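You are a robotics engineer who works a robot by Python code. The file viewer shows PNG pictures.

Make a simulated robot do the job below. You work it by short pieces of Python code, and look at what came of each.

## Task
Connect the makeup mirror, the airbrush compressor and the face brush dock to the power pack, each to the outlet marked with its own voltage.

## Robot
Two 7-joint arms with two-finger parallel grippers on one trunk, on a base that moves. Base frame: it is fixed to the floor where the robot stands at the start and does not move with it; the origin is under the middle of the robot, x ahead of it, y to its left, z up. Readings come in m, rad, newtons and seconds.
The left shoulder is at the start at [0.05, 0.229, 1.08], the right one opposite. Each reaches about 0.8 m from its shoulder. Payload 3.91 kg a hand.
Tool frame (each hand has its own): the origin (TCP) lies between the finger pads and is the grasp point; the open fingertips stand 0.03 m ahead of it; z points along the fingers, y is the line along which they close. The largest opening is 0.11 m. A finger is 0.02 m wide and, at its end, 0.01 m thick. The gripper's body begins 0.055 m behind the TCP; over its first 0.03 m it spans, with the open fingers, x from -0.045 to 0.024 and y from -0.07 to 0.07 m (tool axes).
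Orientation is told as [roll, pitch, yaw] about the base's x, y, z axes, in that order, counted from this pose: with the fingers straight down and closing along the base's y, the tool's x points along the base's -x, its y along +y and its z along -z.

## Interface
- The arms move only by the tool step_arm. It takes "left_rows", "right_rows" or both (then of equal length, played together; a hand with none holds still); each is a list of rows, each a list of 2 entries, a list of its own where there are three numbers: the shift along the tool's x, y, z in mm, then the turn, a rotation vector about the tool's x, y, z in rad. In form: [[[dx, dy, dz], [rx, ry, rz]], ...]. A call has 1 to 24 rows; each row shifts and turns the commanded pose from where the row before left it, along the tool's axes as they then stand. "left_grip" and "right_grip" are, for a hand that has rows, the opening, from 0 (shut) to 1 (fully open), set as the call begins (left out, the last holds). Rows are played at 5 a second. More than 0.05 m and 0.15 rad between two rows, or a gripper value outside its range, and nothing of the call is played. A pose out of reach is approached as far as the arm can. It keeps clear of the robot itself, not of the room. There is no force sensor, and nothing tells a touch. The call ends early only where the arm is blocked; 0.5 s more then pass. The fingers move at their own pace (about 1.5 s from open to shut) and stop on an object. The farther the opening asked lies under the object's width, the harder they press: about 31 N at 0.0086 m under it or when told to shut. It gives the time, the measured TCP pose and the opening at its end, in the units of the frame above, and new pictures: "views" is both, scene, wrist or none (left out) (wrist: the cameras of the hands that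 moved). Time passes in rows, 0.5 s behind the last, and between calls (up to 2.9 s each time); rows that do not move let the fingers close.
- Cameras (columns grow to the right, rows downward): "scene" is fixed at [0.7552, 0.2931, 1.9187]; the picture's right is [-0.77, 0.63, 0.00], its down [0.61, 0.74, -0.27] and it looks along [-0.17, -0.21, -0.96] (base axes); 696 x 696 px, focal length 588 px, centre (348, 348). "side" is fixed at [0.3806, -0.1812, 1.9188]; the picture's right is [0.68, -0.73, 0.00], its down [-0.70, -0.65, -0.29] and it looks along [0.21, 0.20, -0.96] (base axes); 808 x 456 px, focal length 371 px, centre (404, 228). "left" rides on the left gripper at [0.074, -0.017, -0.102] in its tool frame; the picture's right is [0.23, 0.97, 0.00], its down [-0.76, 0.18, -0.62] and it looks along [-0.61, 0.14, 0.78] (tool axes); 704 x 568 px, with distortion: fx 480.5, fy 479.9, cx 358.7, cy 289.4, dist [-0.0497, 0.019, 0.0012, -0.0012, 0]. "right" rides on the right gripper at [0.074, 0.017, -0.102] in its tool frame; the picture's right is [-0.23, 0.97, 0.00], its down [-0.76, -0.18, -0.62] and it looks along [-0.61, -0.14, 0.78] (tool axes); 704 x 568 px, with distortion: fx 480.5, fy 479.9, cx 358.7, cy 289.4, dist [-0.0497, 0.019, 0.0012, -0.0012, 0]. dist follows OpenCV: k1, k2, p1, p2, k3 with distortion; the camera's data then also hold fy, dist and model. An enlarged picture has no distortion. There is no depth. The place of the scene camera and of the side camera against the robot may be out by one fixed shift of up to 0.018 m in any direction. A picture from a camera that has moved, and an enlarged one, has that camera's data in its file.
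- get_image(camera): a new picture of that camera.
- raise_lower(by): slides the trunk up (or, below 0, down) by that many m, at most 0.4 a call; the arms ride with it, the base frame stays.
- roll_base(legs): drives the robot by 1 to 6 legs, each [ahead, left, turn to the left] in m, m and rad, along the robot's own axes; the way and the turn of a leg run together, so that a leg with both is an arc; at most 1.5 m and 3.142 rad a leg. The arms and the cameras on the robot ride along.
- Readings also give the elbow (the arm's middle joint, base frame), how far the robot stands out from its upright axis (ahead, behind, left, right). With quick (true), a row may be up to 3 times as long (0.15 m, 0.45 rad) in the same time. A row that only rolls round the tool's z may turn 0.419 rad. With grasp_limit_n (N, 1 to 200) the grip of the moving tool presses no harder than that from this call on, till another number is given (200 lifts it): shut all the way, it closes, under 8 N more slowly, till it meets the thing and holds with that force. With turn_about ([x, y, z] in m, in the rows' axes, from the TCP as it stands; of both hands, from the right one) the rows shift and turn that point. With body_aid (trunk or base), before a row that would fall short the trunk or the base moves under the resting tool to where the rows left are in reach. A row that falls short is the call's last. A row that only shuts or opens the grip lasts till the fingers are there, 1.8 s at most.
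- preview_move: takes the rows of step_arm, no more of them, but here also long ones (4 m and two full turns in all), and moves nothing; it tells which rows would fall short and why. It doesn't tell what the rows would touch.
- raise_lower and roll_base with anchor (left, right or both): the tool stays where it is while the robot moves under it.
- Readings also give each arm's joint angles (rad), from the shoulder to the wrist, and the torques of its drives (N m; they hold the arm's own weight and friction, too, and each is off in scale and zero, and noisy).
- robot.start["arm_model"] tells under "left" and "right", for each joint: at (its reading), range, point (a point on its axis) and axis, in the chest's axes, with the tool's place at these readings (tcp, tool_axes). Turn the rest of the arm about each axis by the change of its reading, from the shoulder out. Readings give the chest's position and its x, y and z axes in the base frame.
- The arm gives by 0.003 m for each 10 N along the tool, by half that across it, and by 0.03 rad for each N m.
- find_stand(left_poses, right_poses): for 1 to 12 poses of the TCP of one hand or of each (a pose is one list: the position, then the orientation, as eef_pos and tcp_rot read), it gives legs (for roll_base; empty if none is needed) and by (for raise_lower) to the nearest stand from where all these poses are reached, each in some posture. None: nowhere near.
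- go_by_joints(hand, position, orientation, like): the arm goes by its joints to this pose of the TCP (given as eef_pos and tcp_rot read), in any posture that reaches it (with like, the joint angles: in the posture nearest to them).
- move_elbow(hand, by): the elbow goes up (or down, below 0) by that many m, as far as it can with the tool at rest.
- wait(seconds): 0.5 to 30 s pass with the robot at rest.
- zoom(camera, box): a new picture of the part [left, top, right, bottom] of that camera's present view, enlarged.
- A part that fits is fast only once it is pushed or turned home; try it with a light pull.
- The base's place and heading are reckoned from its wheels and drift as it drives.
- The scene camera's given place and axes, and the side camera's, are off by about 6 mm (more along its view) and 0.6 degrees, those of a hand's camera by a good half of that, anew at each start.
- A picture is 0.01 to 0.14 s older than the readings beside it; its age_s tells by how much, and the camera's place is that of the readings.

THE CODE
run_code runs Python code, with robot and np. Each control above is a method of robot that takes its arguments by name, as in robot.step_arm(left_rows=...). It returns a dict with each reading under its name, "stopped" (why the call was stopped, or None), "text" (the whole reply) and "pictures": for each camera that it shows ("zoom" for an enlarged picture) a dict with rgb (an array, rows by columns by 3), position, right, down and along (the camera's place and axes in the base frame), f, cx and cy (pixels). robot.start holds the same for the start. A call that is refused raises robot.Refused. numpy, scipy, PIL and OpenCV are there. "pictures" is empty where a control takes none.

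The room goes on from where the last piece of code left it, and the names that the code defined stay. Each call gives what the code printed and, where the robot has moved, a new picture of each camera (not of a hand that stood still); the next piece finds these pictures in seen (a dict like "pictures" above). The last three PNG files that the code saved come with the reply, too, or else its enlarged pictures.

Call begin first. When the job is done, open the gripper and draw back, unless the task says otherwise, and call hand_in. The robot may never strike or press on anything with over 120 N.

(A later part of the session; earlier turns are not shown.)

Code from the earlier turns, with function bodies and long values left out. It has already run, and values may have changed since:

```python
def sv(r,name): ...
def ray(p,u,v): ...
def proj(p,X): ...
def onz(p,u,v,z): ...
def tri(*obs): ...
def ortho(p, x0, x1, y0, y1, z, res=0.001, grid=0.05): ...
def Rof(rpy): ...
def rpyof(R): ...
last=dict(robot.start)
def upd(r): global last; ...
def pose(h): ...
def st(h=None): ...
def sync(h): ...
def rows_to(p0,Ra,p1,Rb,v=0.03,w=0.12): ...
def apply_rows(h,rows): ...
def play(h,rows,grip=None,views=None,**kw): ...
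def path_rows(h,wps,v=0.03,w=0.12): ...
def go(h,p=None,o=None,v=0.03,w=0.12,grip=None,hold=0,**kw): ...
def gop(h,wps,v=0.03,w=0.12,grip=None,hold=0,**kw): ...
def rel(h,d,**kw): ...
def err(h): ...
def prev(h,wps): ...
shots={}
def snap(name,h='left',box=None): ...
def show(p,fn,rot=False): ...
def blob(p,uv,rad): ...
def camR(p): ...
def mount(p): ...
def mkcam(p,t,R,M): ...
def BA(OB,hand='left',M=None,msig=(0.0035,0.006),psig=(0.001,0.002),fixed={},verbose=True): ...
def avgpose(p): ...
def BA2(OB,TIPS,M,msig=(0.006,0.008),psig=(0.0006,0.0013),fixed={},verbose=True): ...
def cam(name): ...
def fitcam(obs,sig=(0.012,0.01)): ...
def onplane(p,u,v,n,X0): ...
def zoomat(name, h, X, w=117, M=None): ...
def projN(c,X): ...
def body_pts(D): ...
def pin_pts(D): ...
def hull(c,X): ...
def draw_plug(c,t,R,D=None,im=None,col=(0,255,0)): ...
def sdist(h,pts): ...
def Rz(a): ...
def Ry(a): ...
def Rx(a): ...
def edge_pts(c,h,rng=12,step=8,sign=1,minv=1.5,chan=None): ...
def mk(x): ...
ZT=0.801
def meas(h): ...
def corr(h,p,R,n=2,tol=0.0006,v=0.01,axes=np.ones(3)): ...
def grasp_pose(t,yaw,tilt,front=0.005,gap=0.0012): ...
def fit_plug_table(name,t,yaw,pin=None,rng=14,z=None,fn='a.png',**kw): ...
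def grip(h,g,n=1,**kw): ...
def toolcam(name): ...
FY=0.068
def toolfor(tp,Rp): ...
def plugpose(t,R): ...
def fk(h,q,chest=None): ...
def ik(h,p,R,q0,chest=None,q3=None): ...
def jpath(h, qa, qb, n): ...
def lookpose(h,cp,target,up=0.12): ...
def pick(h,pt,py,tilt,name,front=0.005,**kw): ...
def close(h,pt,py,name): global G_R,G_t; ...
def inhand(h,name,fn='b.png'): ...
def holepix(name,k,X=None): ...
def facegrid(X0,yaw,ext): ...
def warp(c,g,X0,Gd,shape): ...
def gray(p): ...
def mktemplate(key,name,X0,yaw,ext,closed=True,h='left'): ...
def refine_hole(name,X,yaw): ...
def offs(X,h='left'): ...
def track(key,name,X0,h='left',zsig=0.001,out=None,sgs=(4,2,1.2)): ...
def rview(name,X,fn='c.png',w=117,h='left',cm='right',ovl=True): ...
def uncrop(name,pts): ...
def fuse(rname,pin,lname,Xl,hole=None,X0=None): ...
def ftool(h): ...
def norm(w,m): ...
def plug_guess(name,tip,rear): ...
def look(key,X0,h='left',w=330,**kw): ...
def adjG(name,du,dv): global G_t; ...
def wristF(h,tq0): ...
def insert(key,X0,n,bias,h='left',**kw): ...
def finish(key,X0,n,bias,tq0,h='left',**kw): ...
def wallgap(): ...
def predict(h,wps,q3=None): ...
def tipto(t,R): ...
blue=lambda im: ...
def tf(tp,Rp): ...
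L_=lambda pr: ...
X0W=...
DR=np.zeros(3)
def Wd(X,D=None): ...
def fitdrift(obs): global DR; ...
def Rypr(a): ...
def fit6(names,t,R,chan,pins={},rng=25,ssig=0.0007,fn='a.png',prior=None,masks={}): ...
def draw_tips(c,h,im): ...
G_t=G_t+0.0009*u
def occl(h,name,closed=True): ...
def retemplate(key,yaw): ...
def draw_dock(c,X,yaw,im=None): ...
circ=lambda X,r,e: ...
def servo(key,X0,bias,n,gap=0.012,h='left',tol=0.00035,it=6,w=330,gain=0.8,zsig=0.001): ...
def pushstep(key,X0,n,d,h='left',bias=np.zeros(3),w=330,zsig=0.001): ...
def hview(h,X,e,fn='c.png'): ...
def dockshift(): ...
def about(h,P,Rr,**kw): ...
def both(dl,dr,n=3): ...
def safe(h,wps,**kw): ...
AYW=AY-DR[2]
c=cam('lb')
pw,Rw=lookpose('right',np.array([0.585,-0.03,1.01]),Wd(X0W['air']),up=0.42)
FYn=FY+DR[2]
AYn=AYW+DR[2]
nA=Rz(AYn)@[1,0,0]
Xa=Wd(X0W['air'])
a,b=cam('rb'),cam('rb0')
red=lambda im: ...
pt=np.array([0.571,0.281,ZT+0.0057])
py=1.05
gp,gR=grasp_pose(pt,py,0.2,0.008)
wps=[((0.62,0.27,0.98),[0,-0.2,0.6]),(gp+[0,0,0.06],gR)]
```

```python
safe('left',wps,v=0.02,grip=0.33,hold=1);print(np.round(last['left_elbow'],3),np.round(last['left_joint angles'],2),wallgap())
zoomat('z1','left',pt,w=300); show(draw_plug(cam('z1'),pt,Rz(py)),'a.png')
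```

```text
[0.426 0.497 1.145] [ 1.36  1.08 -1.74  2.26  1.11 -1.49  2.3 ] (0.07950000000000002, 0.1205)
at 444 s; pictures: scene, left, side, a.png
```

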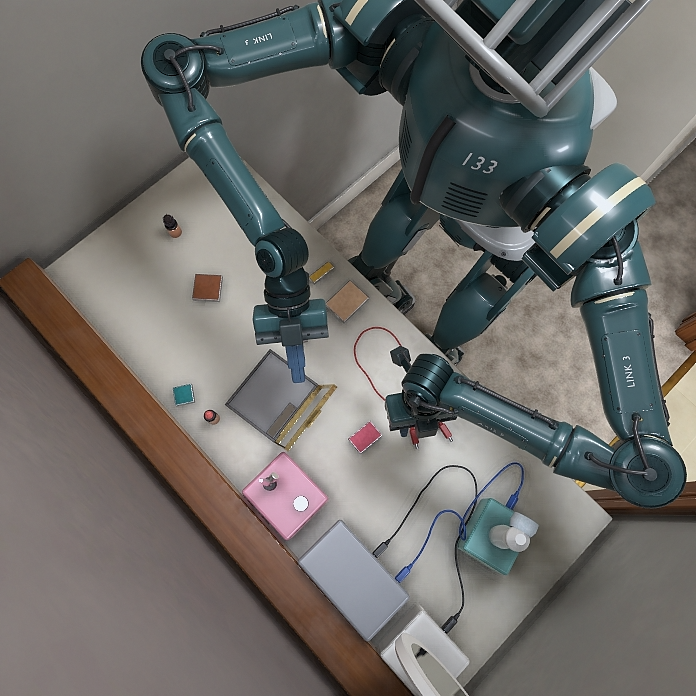

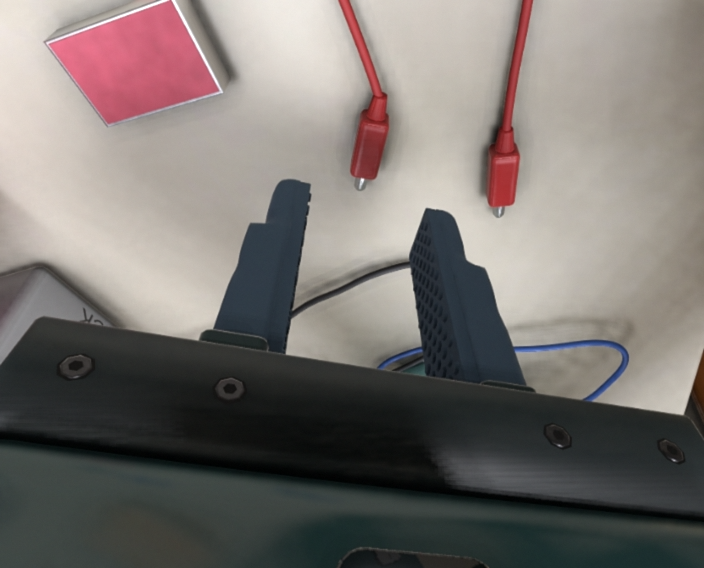

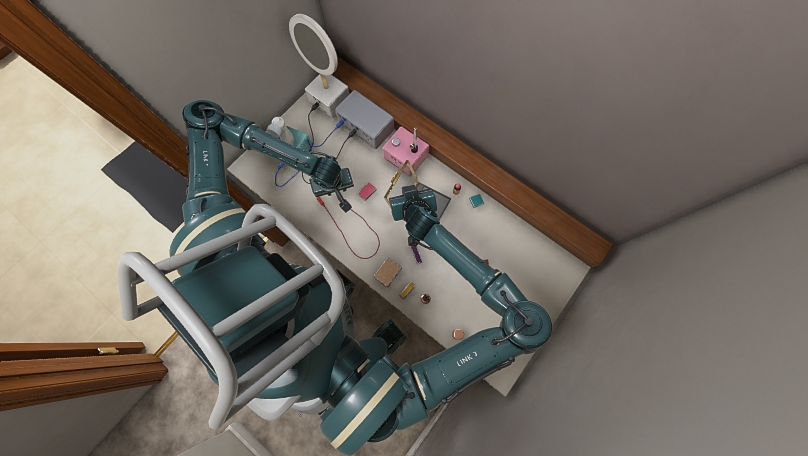

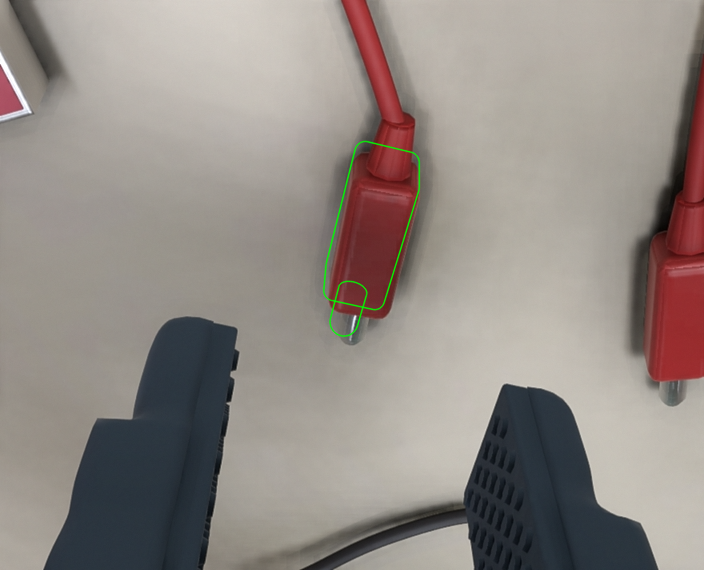

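```python
pt=pt+Rz(py)@[0.0022,0.001,0]
pt,py=fit_plug_table('z1',pt,py+0.04,rng=12,chan=red)
gp,gR=grasp_pose(pt,py,0.2,0.008)
go('left',gp+[0,0,0.02],gR,v=0.01,hold=1)
zoomat('z2','left',pt-Rz(py)@[0.008,0,0],w=200); pt,py=fit_plug_table('z2',pt,py,rng=14,chan=red,fn='b.png')
```

```text
plug [0.5705 0.2835 0.8067] 1.1012084011133643 50
plug [0.5715 0.2833 0.8067] 1.0917761743092054 78
at 446 s; pictures: scene, left, side, a.png, b.png
```

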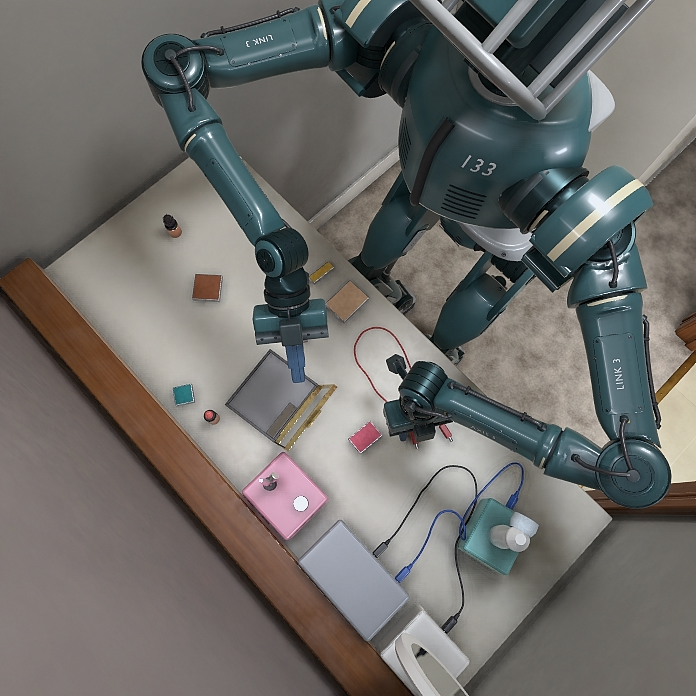

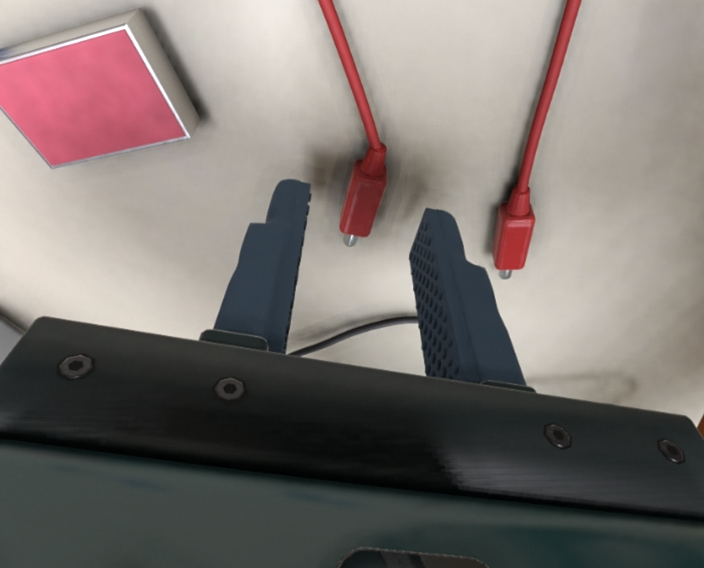

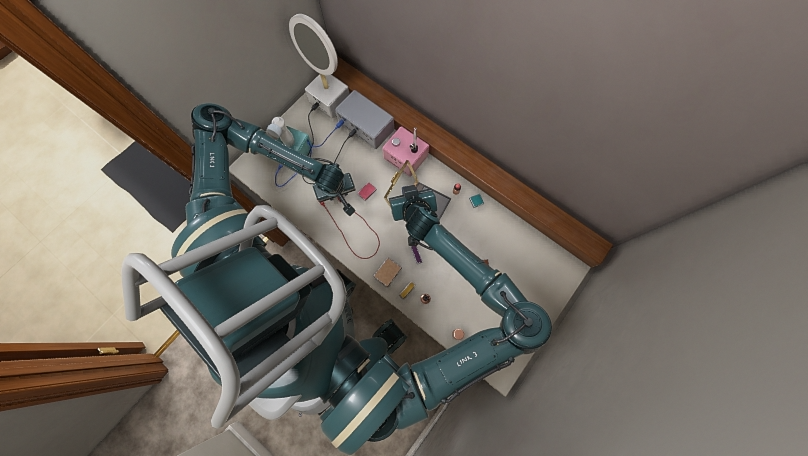

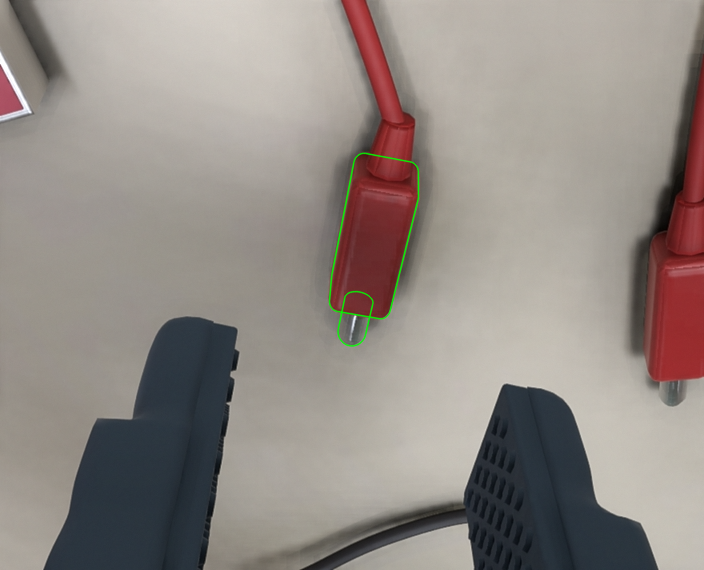

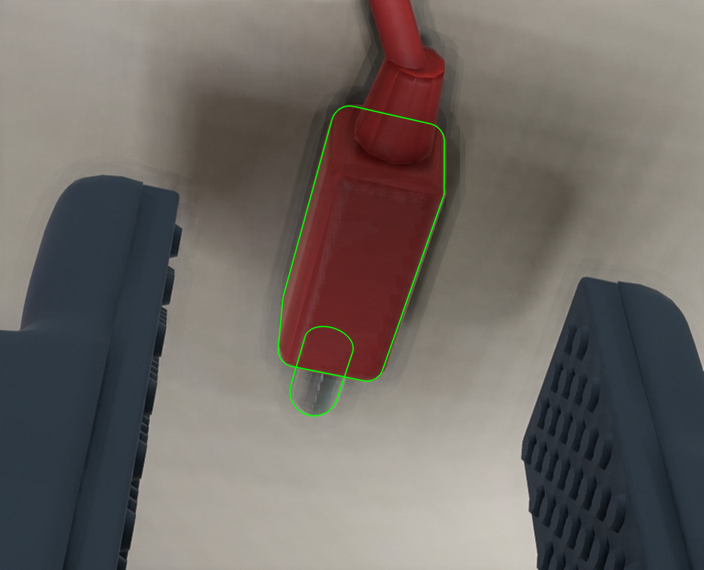

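```python
pt,py=pick('left',pt,py,0.2,'z3',front=0.008,chan=red)
close('left',pt,py,'z4'); G_t[1]=-0.0004
inhand('left','z4'); st(); print(G_t)
```

```text
corr [0.8458 0.0116 0.2175] [-1.8799 -0.3775 -1.0808]
 final [ 1.0786  0.2262 -0.0931] [-2.3697  0.2125 -0.8827]
at grasp err [-1.3103  1.0686  0.9481]
plug [0.5711 0.2831 0.8067] 1.093604091385426 87
opening 0.0109
G [-0.0169 -0.0015  0.0319] [ 0.0026  0.2021 -0.0001]
left [0.5597, 0.2635, 0.8649] [-0.006, -0.201, 1.094] op 0.0109 elb [0.4304, 0.4989, 1.136] q [1.335, 1.077, -1.789, 2.234, 1.059, -1.447, 2.353]
right [0.6648, 0.0655, 0.9856] [0.002, -0.777, 0.987] op 0.0 elb [0.5502, -0.337, 1.1893] q [1.628, 0.415, -1.815, 1.925, -2.143, 0.712, -2.334]
base [0.2151, 0.0025, -0.013] chest [0.2125, 0.0055, 1.1772] out [0.487, 0.295, 0.555, 0.397] t 450.5
[-0.0169 -0.0004  0.0319]
at 451 s; pictures: scene, left, side, a.png, b.png
```

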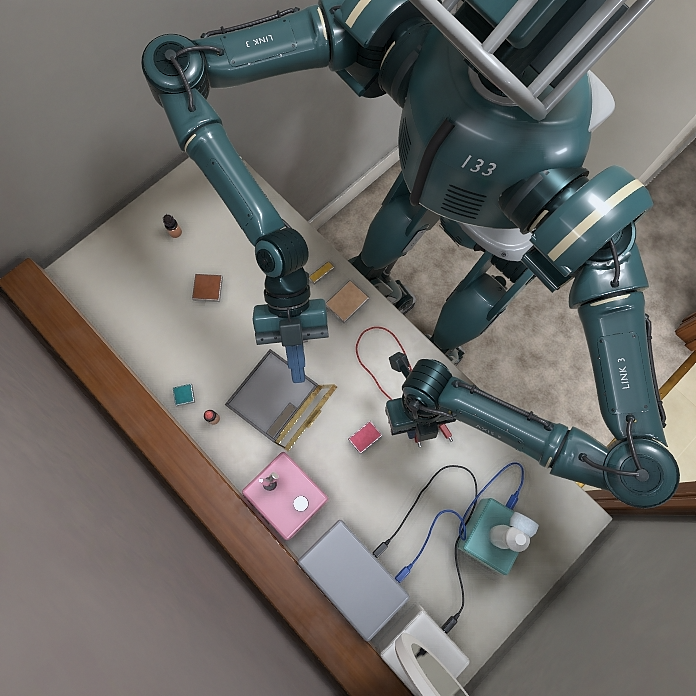

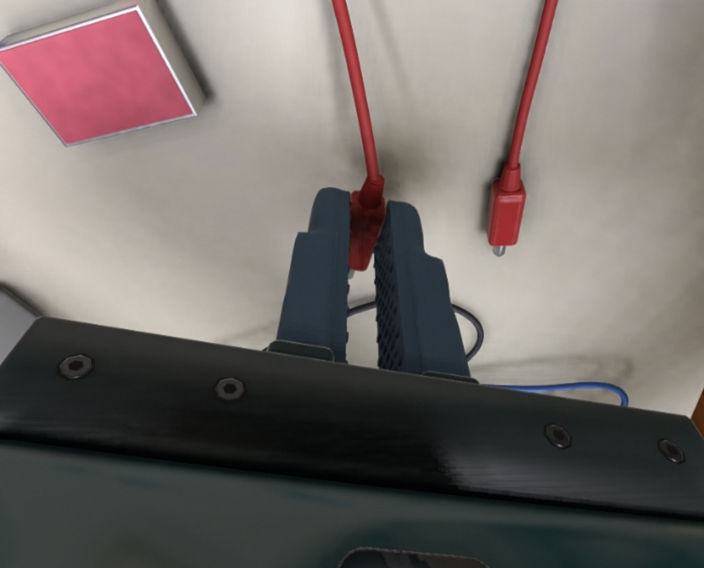

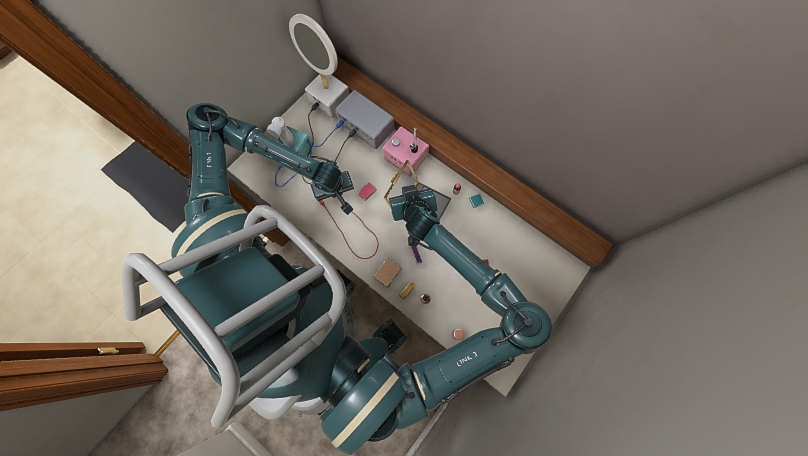

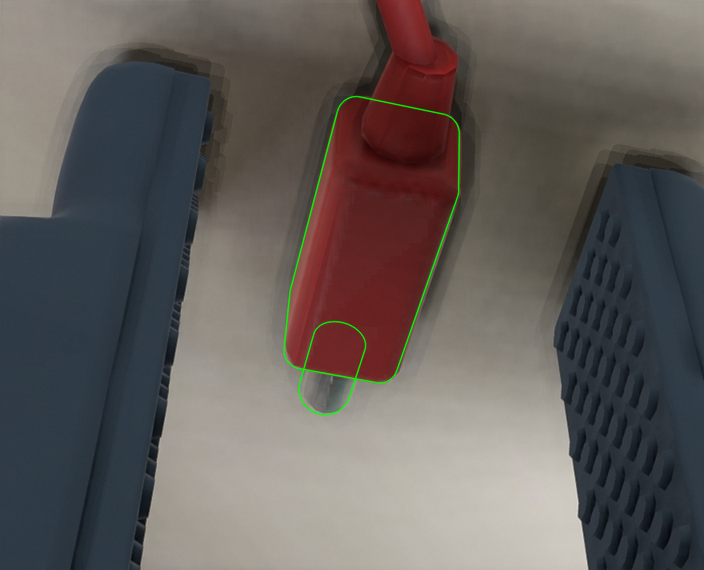

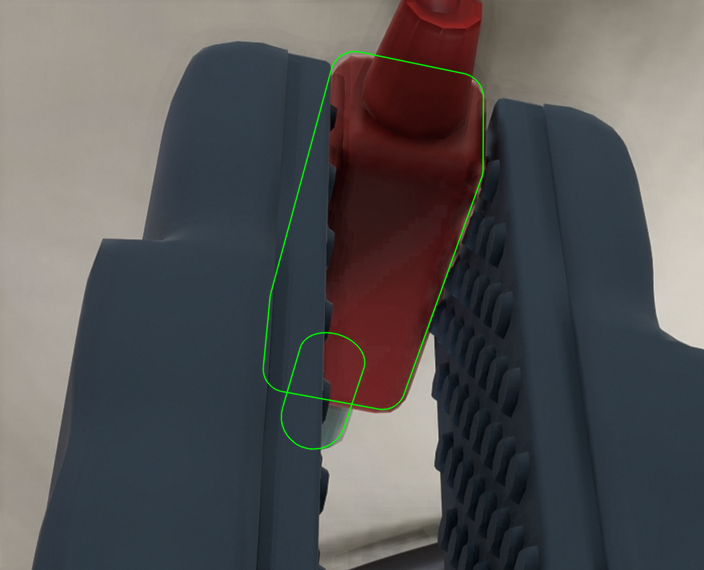

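```python
adjG('z4',2.5,3)
Xa=Wd(X0W['air']);RpA=Rz(AYn)@Rx(-0.42)
pa,Ra=toolfor(Xa-0.03*nA,RpA);print(pa,rpyof(Ra))
def body(p,R): return np.array([p+R@[x,y,z] for z in(-0.055,-0.085) for x in(-0.045,0.024) for y in(-0.07,0.07)])
print(body(*toolfor(Xa,RpA)).round(3))
wps=[((0.60,0.265,0.915),[0,-0.2,0.65]),(pa+[-0.04,0.045,0.05],Ra),(pa+[-0.005,0.025,0.02],Ra)]
predict('left',wps+[(pa,Ra)])
for w in wps:
    safe('left',[w],v=0.012,w=0.1,hold=1); print(np.round(last['left_elbow'],3),np.round(last['left_joint angles'],2),np.round(wallgap(),3))
snap('rb','right');show(shots['rb'],'a.png',rot=True)
```

```text
adj [0.2773 0.2607]
[0.7076 0.2078 0.8665] [-0.4251 -0.1845  0.1692]
[[0.774 0.175 0.952]
 [0.763 0.302 0.896]
 [0.707 0.164 0.94 ]
 [0.696 0.291 0.883]
 [0.767 0.186 0.979]
 [0.756 0.314 0.922]
 [0.7   0.175 0.967]
 [0.689 0.302 0.91 ]]
[0.6   0.265 0.915] q [ 1.52  1.1  -1.79  2.19  1.2  -1.42  1.81] err 0.000 elbow [0.427 0.499 1.164] wrist [0.57  0.242 1.101]
[0.668 0.253 0.916] q [ 1.5   1.19 -1.79  1.93  1.59 -0.87  0.84] err 0.000 elbow [0.402 0.513 1.164] wrist [0.623 0.325 1.087]
[0.703 0.233 0.886] q [ 1.44  1.04 -1.79  1.77  1.58 -0.82  0.82] err 0.000 elbow [0.44  0.489 1.15 ] wrist [0.658 0.305 1.057]
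[0.708 0.208 0.866] q [ 1.4   0.96 -1.79  1.74  1.52 -0.78  0.89] err 0.000 elbow [0.458 0.474 1.139] wrist [0.663 0.28  1.037]
[0.424 0.496 1.161] [ 1.42  1.1  -1.72  2.18  1.16 -1.43  1.8 ] [0.076 0.122]
[0.396 0.512 1.153] [ 1.3   1.19 -1.58  1.92  1.52 -0.92  0.84] [0.063 0.122]
[0.435 0.491 1.128] [ 1.26  1.05 -1.57  1.77  1.5  -0.9   0.82] [0.085 0.12 ]
at 456 s; pictures: scene, left, side, a.png
```

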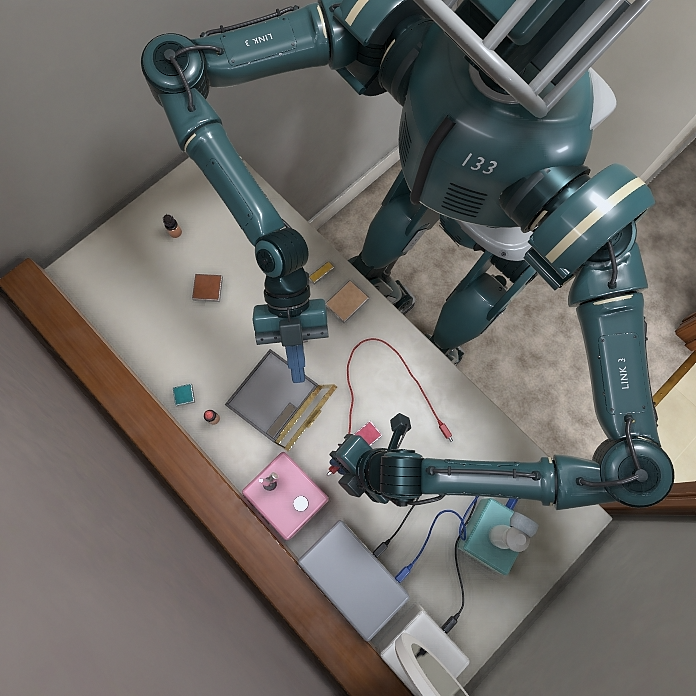

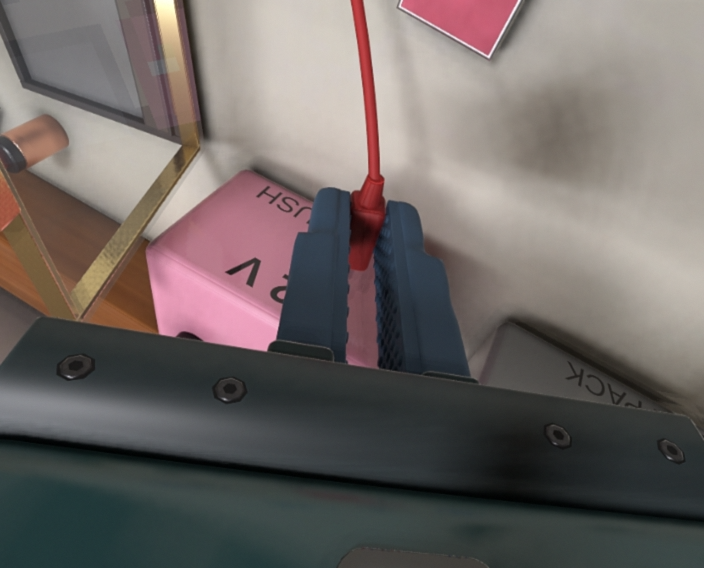

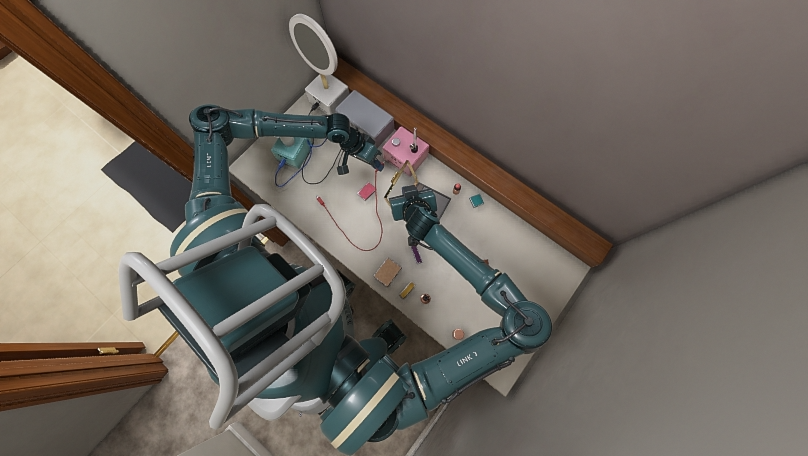

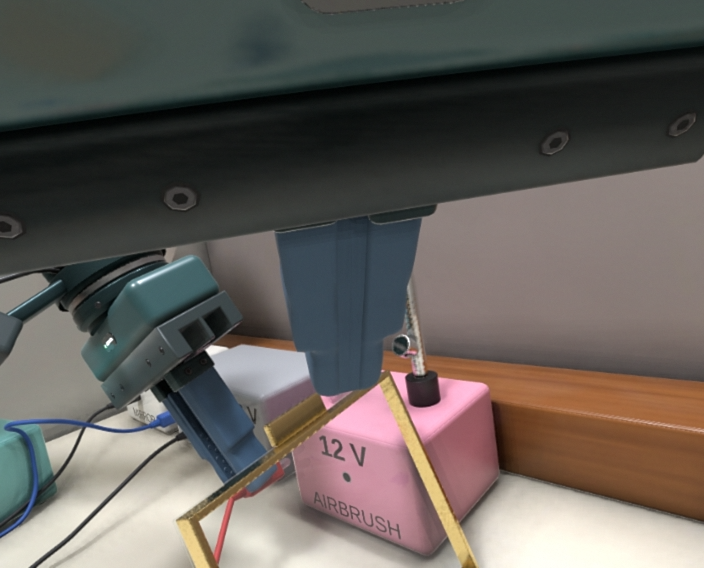

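```python
pw,Rw=lookpose('right',np.array([0.65,-0.065,1.0]),Xa,up=0.40);print(pw,rpyof(Rw))
safe('right',[(pw,Rw)],v=0.015,hold=1);print(np.round(last['right_joint angles'],2),wallgap())
safe('left',[(pa,Ra)],v=0.008,hold=1)
p2,R2=toolfor(Xa-0.017*nA,RpA)
go('left',p2,R2,v=0.005,hold=1); corr('left',p2,R2,n=1)
X=look('air',Xa)
rview('rv',X); inhand('left','z6')
```

```text
[0.7036 0.0467 0.9764] [ 0.     -0.7813  1.2528]
[ 2.12  0.09 -2.56  1.7  -2.27 -0.2  -1.94] (0.08350000000000002, 0.21250000000000002)
 corr [-0.4513  0.0026  1.5105] [-1.5436  2.6731 -1.2694]
 final [ 0.6993 -0.634  -0.0765] [ 4.5363 -1.567   6.191 ]
track air [0.762  0.2011 0.8411] d [0.3937 0.0353 0.041 ] corr 0.97 n 39820
front-to-face 18.16 lat -0.32 up -0.01  yaw 0.0800 pitch -0.0019
at 460 s; pictures: scene, right, left, side, a.png, c.png, b.png
```

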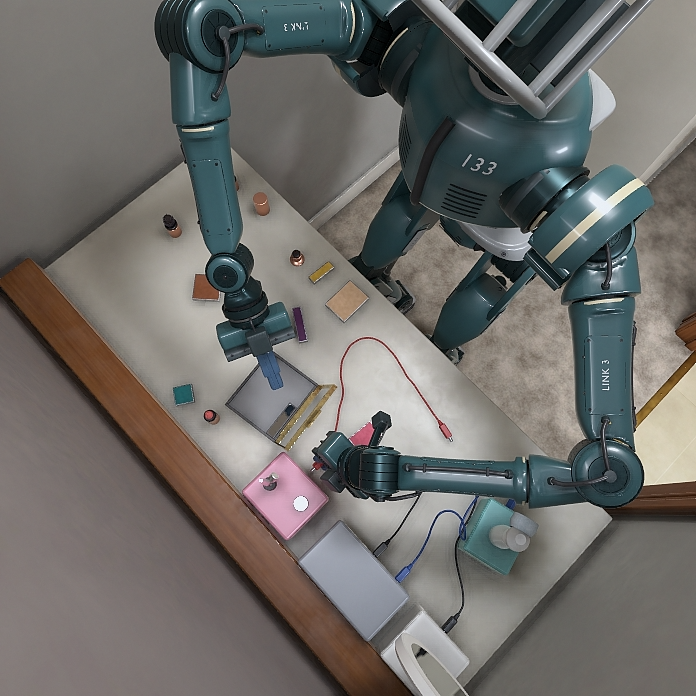

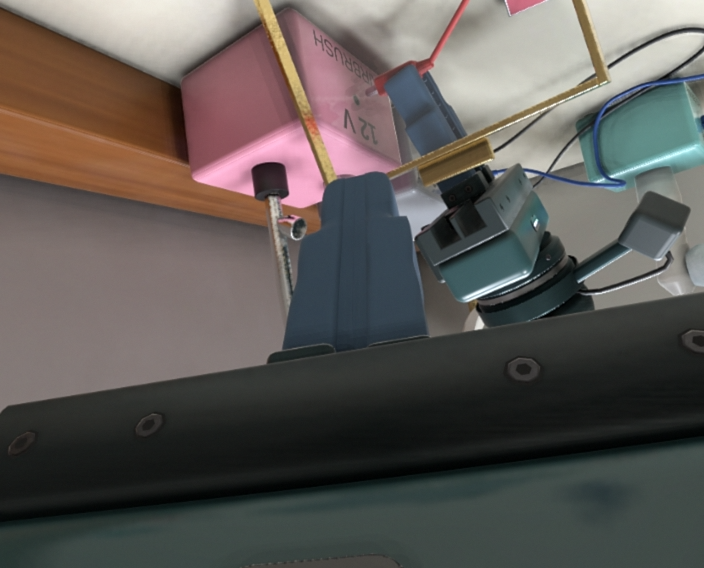

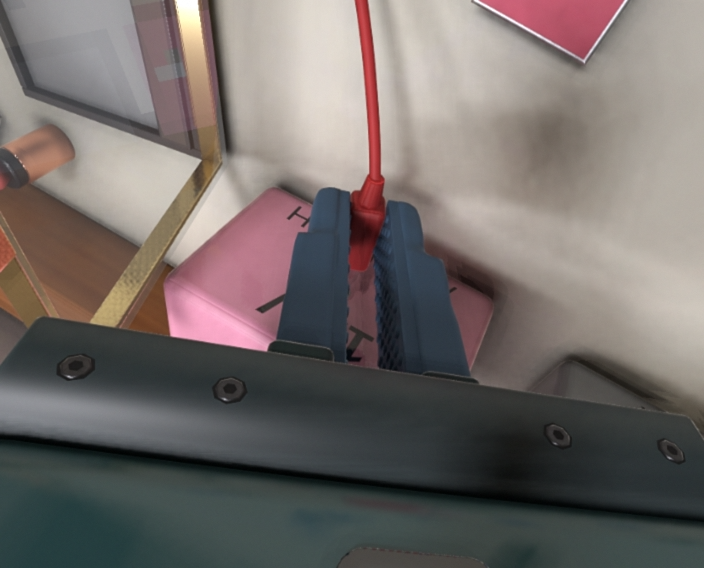

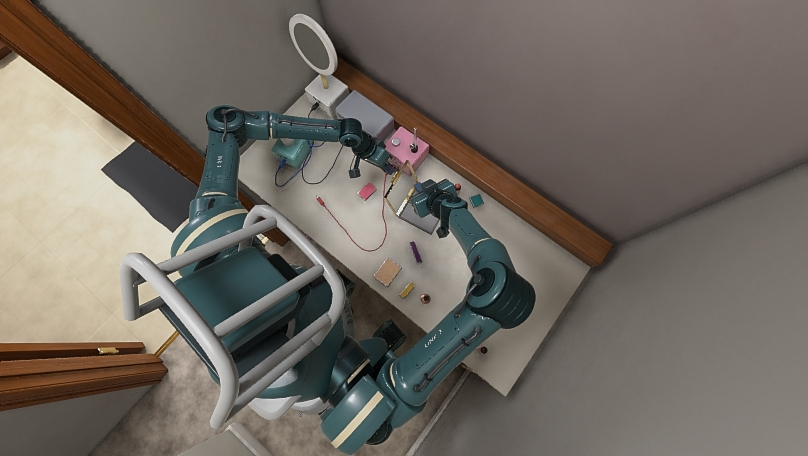

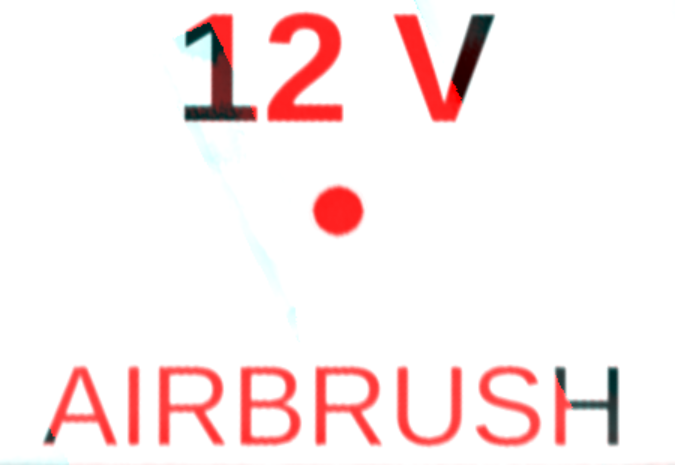

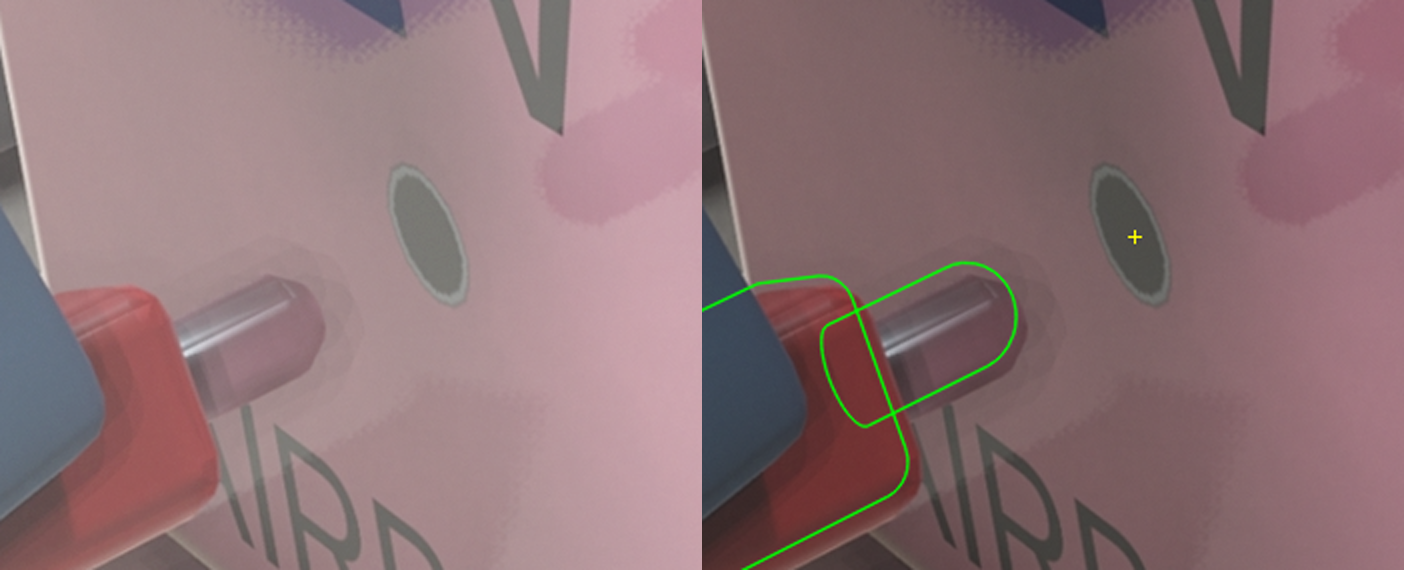

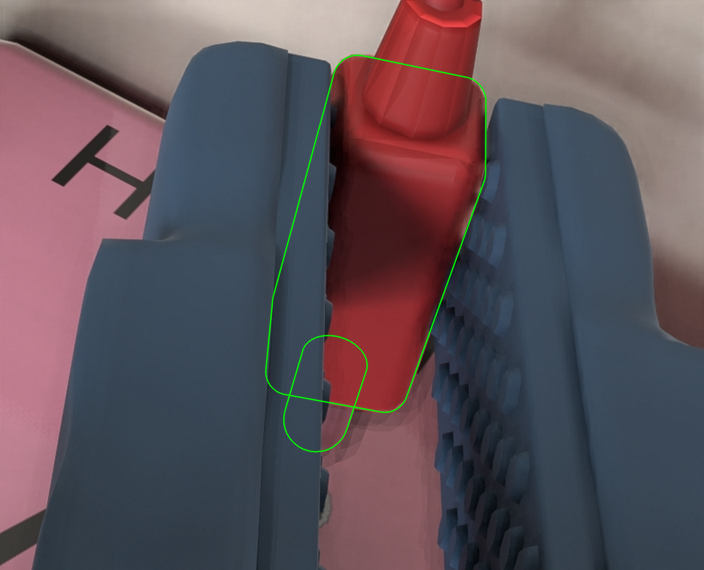

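```python
pin=[(180,319),(220,298),(262,277),(295,280),(318,305),(325,330),(310,365),(260,393),(222,414)]
s_,e_=fuse('rv',pin,'tp',X,hole=(428,235))
tp_,Rq=plugpose(*meas('left'));Xf=tp_+s_*Rq[:,0]+e_;bias=Xf-X;print('bias',bias*1000);X0=X.copy()
X,s_,e_=servo('air',X0,bias,nA,gap=0.0122)
rview('rv',X+bias); inhand('left','z6')
```

```text
pin shift [-5.1627 -6.419 ] res mm [ 0.0726 -0.1806 -0.0807  0.2076] X [0.7612 0.2012 0.842 ]
front-to-face 17.39 lat -0.10 up 0.92  yaw 0.0800 pitch -0.0019
bias [-0.7859  0.1628  0.9235]
track air [0.762  0.2011 0.8411] d [ 0.016   0.0031 -0.0086] corr 0.97 n 39797
front-to-face 17.40 lat -0.10 up 0.91  yaw 0.0800 pitch -0.0019
track air [0.7623 0.2001 0.8408] d [ 0.2687 -0.9726 -0.3512] corr 0.96 n 40261
front-to-face 15.16 lat -0.41 up -0.06  yaw 0.0798 pitch -0.0021
track air [0.7626 0.2003 0.8415] d [ 0.5982 -0.7559  0.381 ] corr 0.95 n 41098
front-to-face 11.60 lat -0.13 up -0.03  yaw 0.0794 pitch -0.0029
at 462 s; pictures: scene, left, side, c.png, b.png
```

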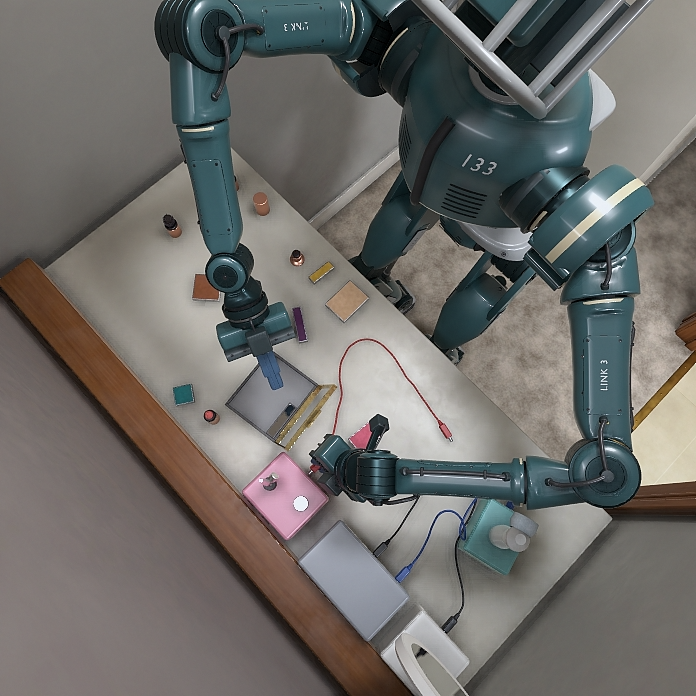

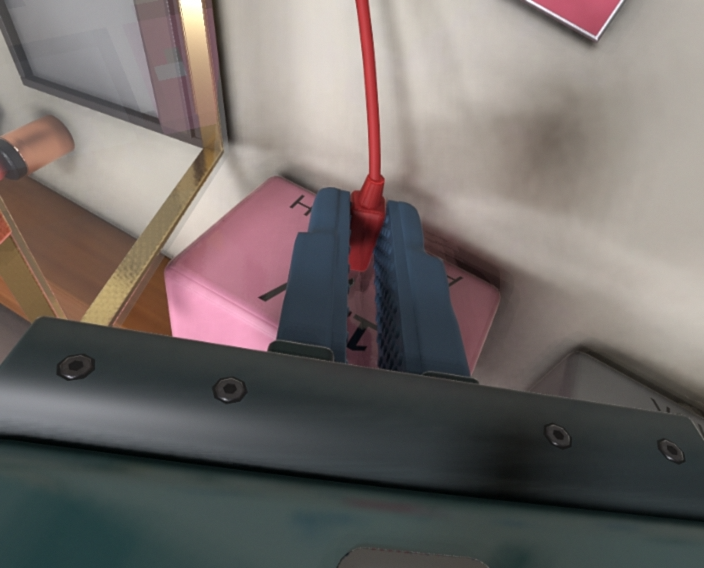

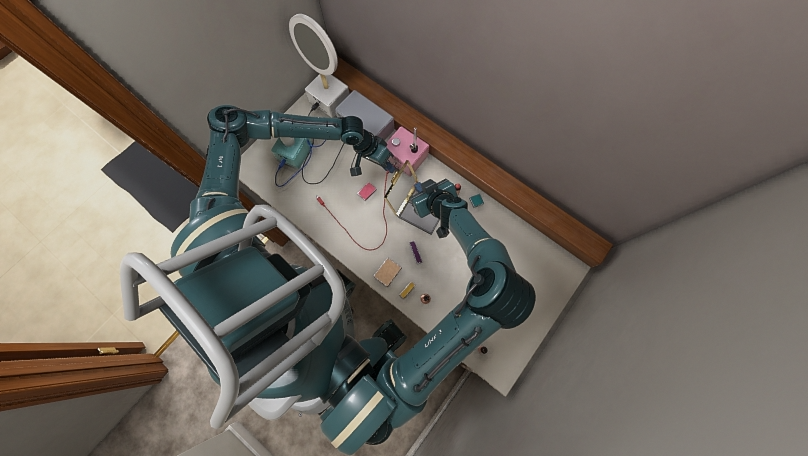

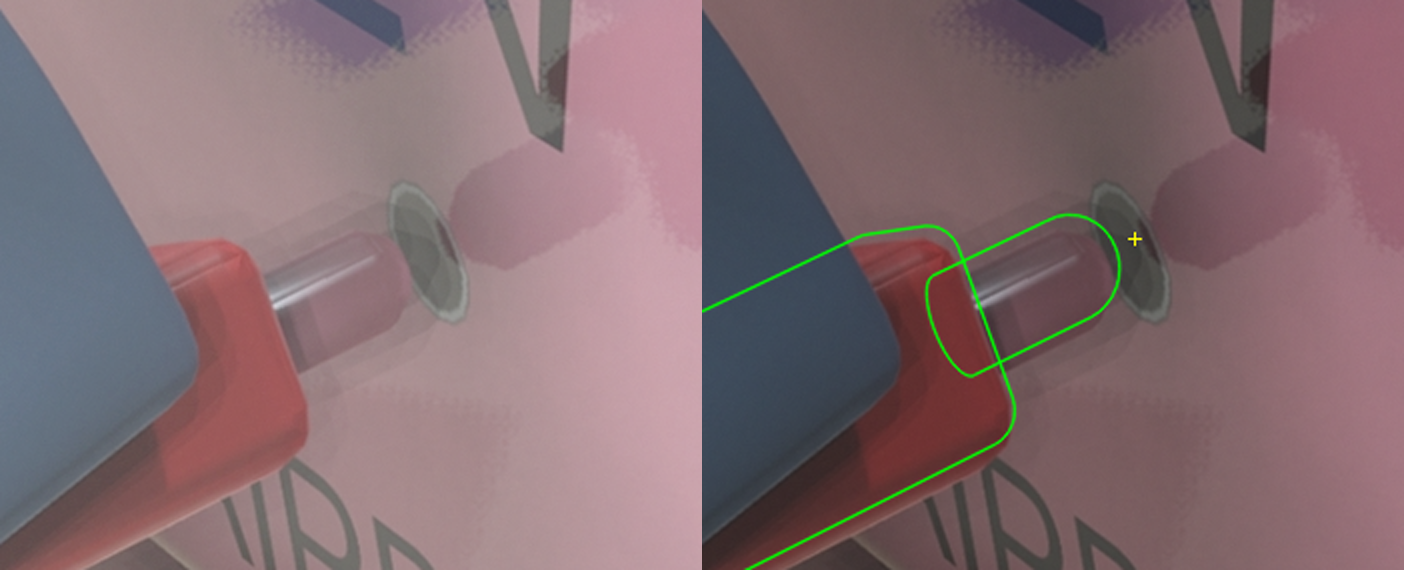

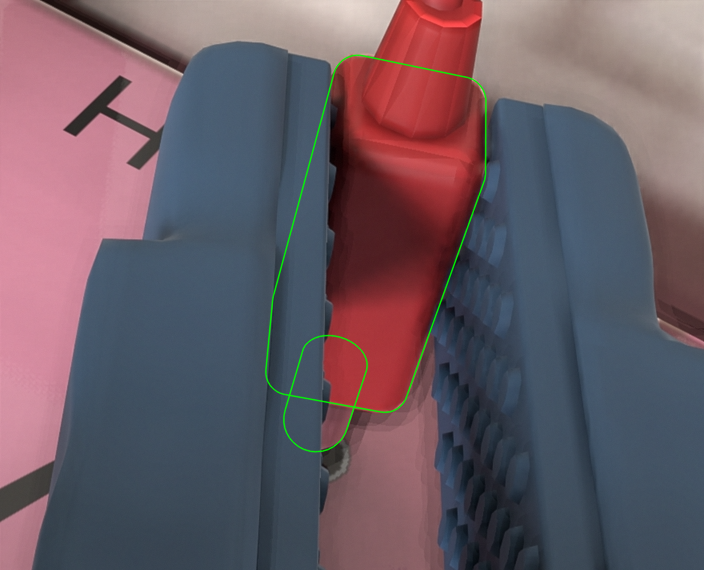

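```python
tq0=insert('air',X0,nA,bias)
rview('rv',X+bias); inhand('left','z6')
```

```text
track air [0.7626 0.2    0.8416] d [ 0.614  -1.1322  0.4556] corr 0.95 n 41873
front-to-face 8.28 lat -0.12 up 0.06  yaw 0.0774 pitch -0.0013
   torques [16.71, 2.06, 5.91, -0.23, -0.37, 0.37, 0.36] lag -0.3
   F~2.1
track air [0.7629 0.2006 0.8413] d [ 0.9229 -0.5258  0.2155] corr 0.96 n 43190
front-to-face 5.79 lat -0.15 up -0.11  yaw 0.0797 pitch -0.0066
   torques [19.67, 1.81, 7.06, -1.46, -0.94, 0.94, 0.38] lag -2.4
   F~5.8
track air [0.7626 0.1999 0.8416] d [ 0.5566 -1.2326  0.52  ] corr 0.96 n 43990
front-to-face 4.67 lat -0.17 up -0.02  yaw 0.0776 pitch -0.0093
   torques [20.63, 0.95, 7.79, -1.8, -1.22, 1.4, 0.37] lag -4.0
   F~8.2
track air [0.7623 0.2003 0.8404] d [ 0.3184 -0.7338 -0.7536] corr 0.97 n 47459
front-to-face 0.36 lat -0.15 up -0.10  yaw 0.0803 pitch -0.0052
   torques [19.07, 0.46, 7.1, -1.4, -1.0, 1.22, 0.36] lag -3.9
   F~6.7
track air [0.7642 0.2012 0.842 ] d [2.2243 0.1036 0.9131] corr 0.97 n 47511
front-to-face 0.23 lat -0.17 up 0.06  yaw 0.0781 pitch -0.0115
   torques [21.29, 1.4, 8.5, -2.73, -1.47, 1.71, 0.29] lag -3.6
   F~10.2
at 468 s; pictures: scene, left, side, c.png, b.png
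```

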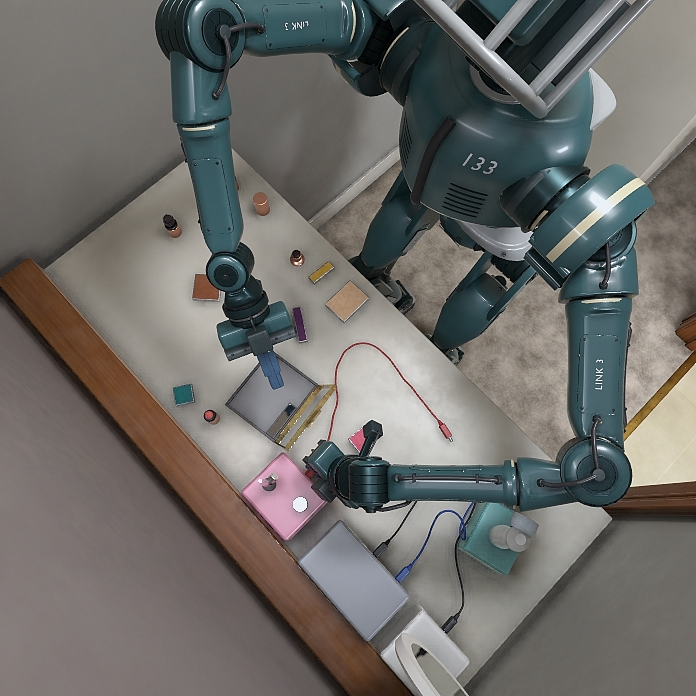

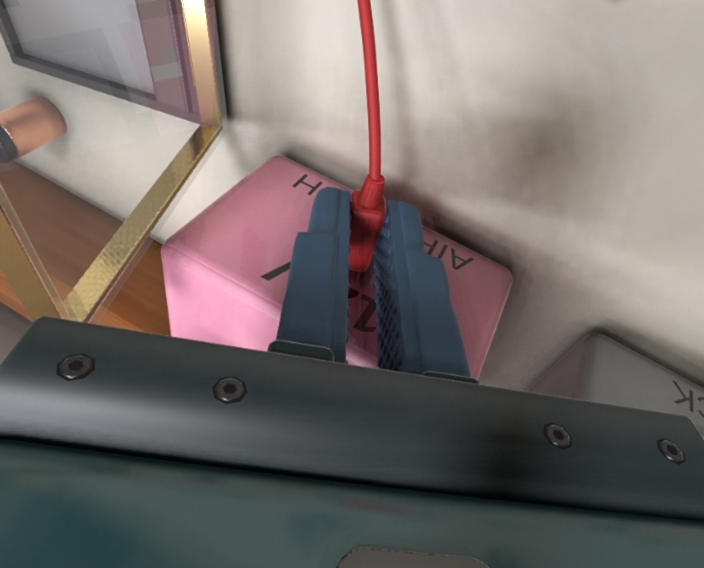

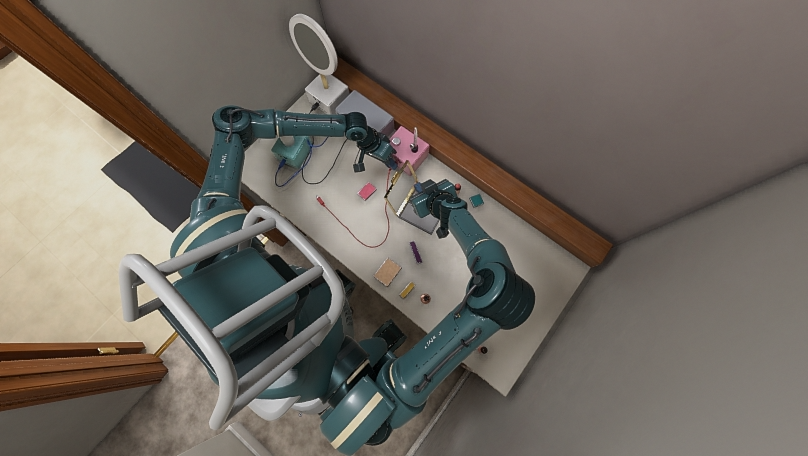

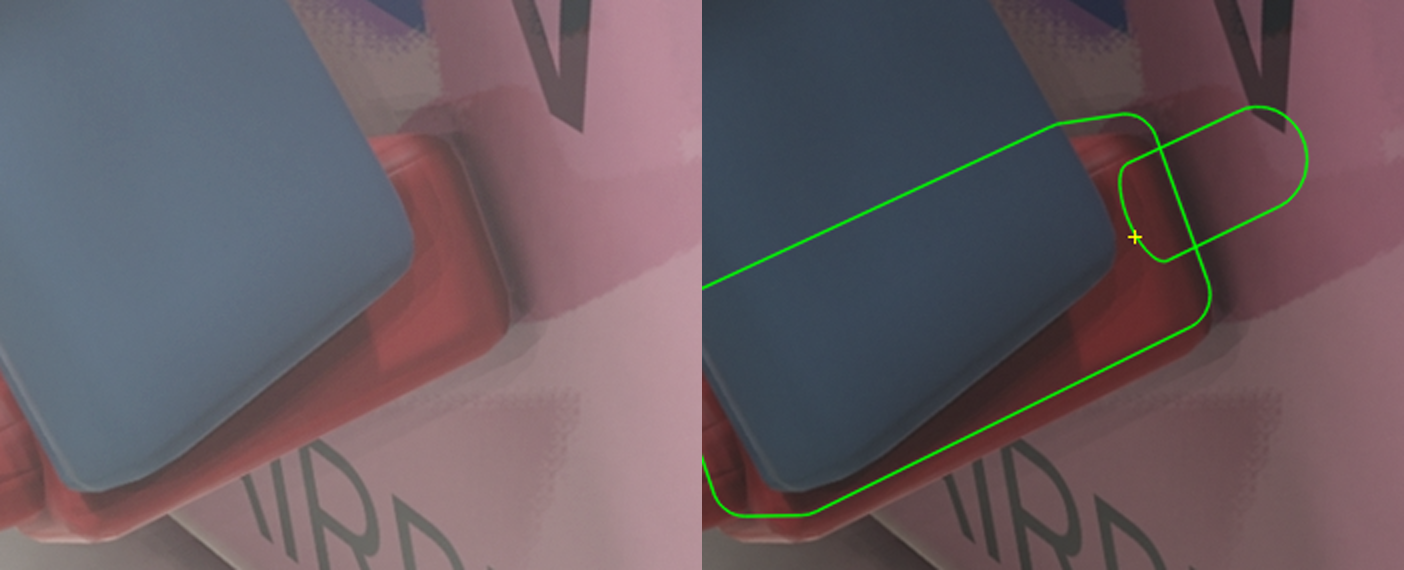

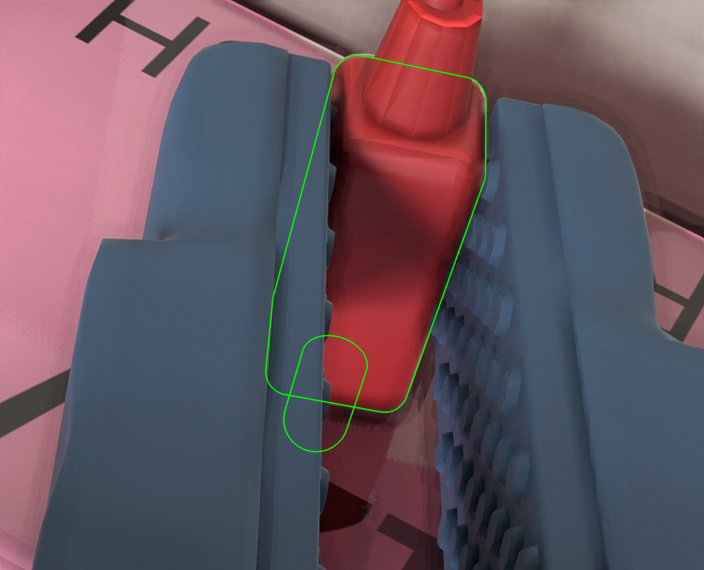

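```python
X0b=X0+0.0015*nA
s_=finish('air',X0b,nA,bias,tq0)
rview('rv',X0b+bias)
```

```text
track air [0.764  0.2011 0.8414] d [ 0.4979 -0.107   0.2723] corr 0.97 n 47643
front-to-face 0.27 lat -0.13 up 0.14  yaw 0.0858 pitch 0.0041
   torques [16.49, 0.44, 5.53, 2.14, 0.64, -0.03, 0.28] lag 2.7
   F~4.6 (pull)
track air [0.764  0.2011 0.8414] d [ 0.4961 -0.079   0.2485] corr 0.97 n 47613
front-to-face 0.29 lat -0.13 up 0.13  yaw 0.0854 pitch 0.0039
   torques [15.87, -0.01, 5.16, 1.93, 0.44, 0.16, 0.33] lag 1.1
   F~3.2
at 471 s; pictures: scene, side, c.png
```

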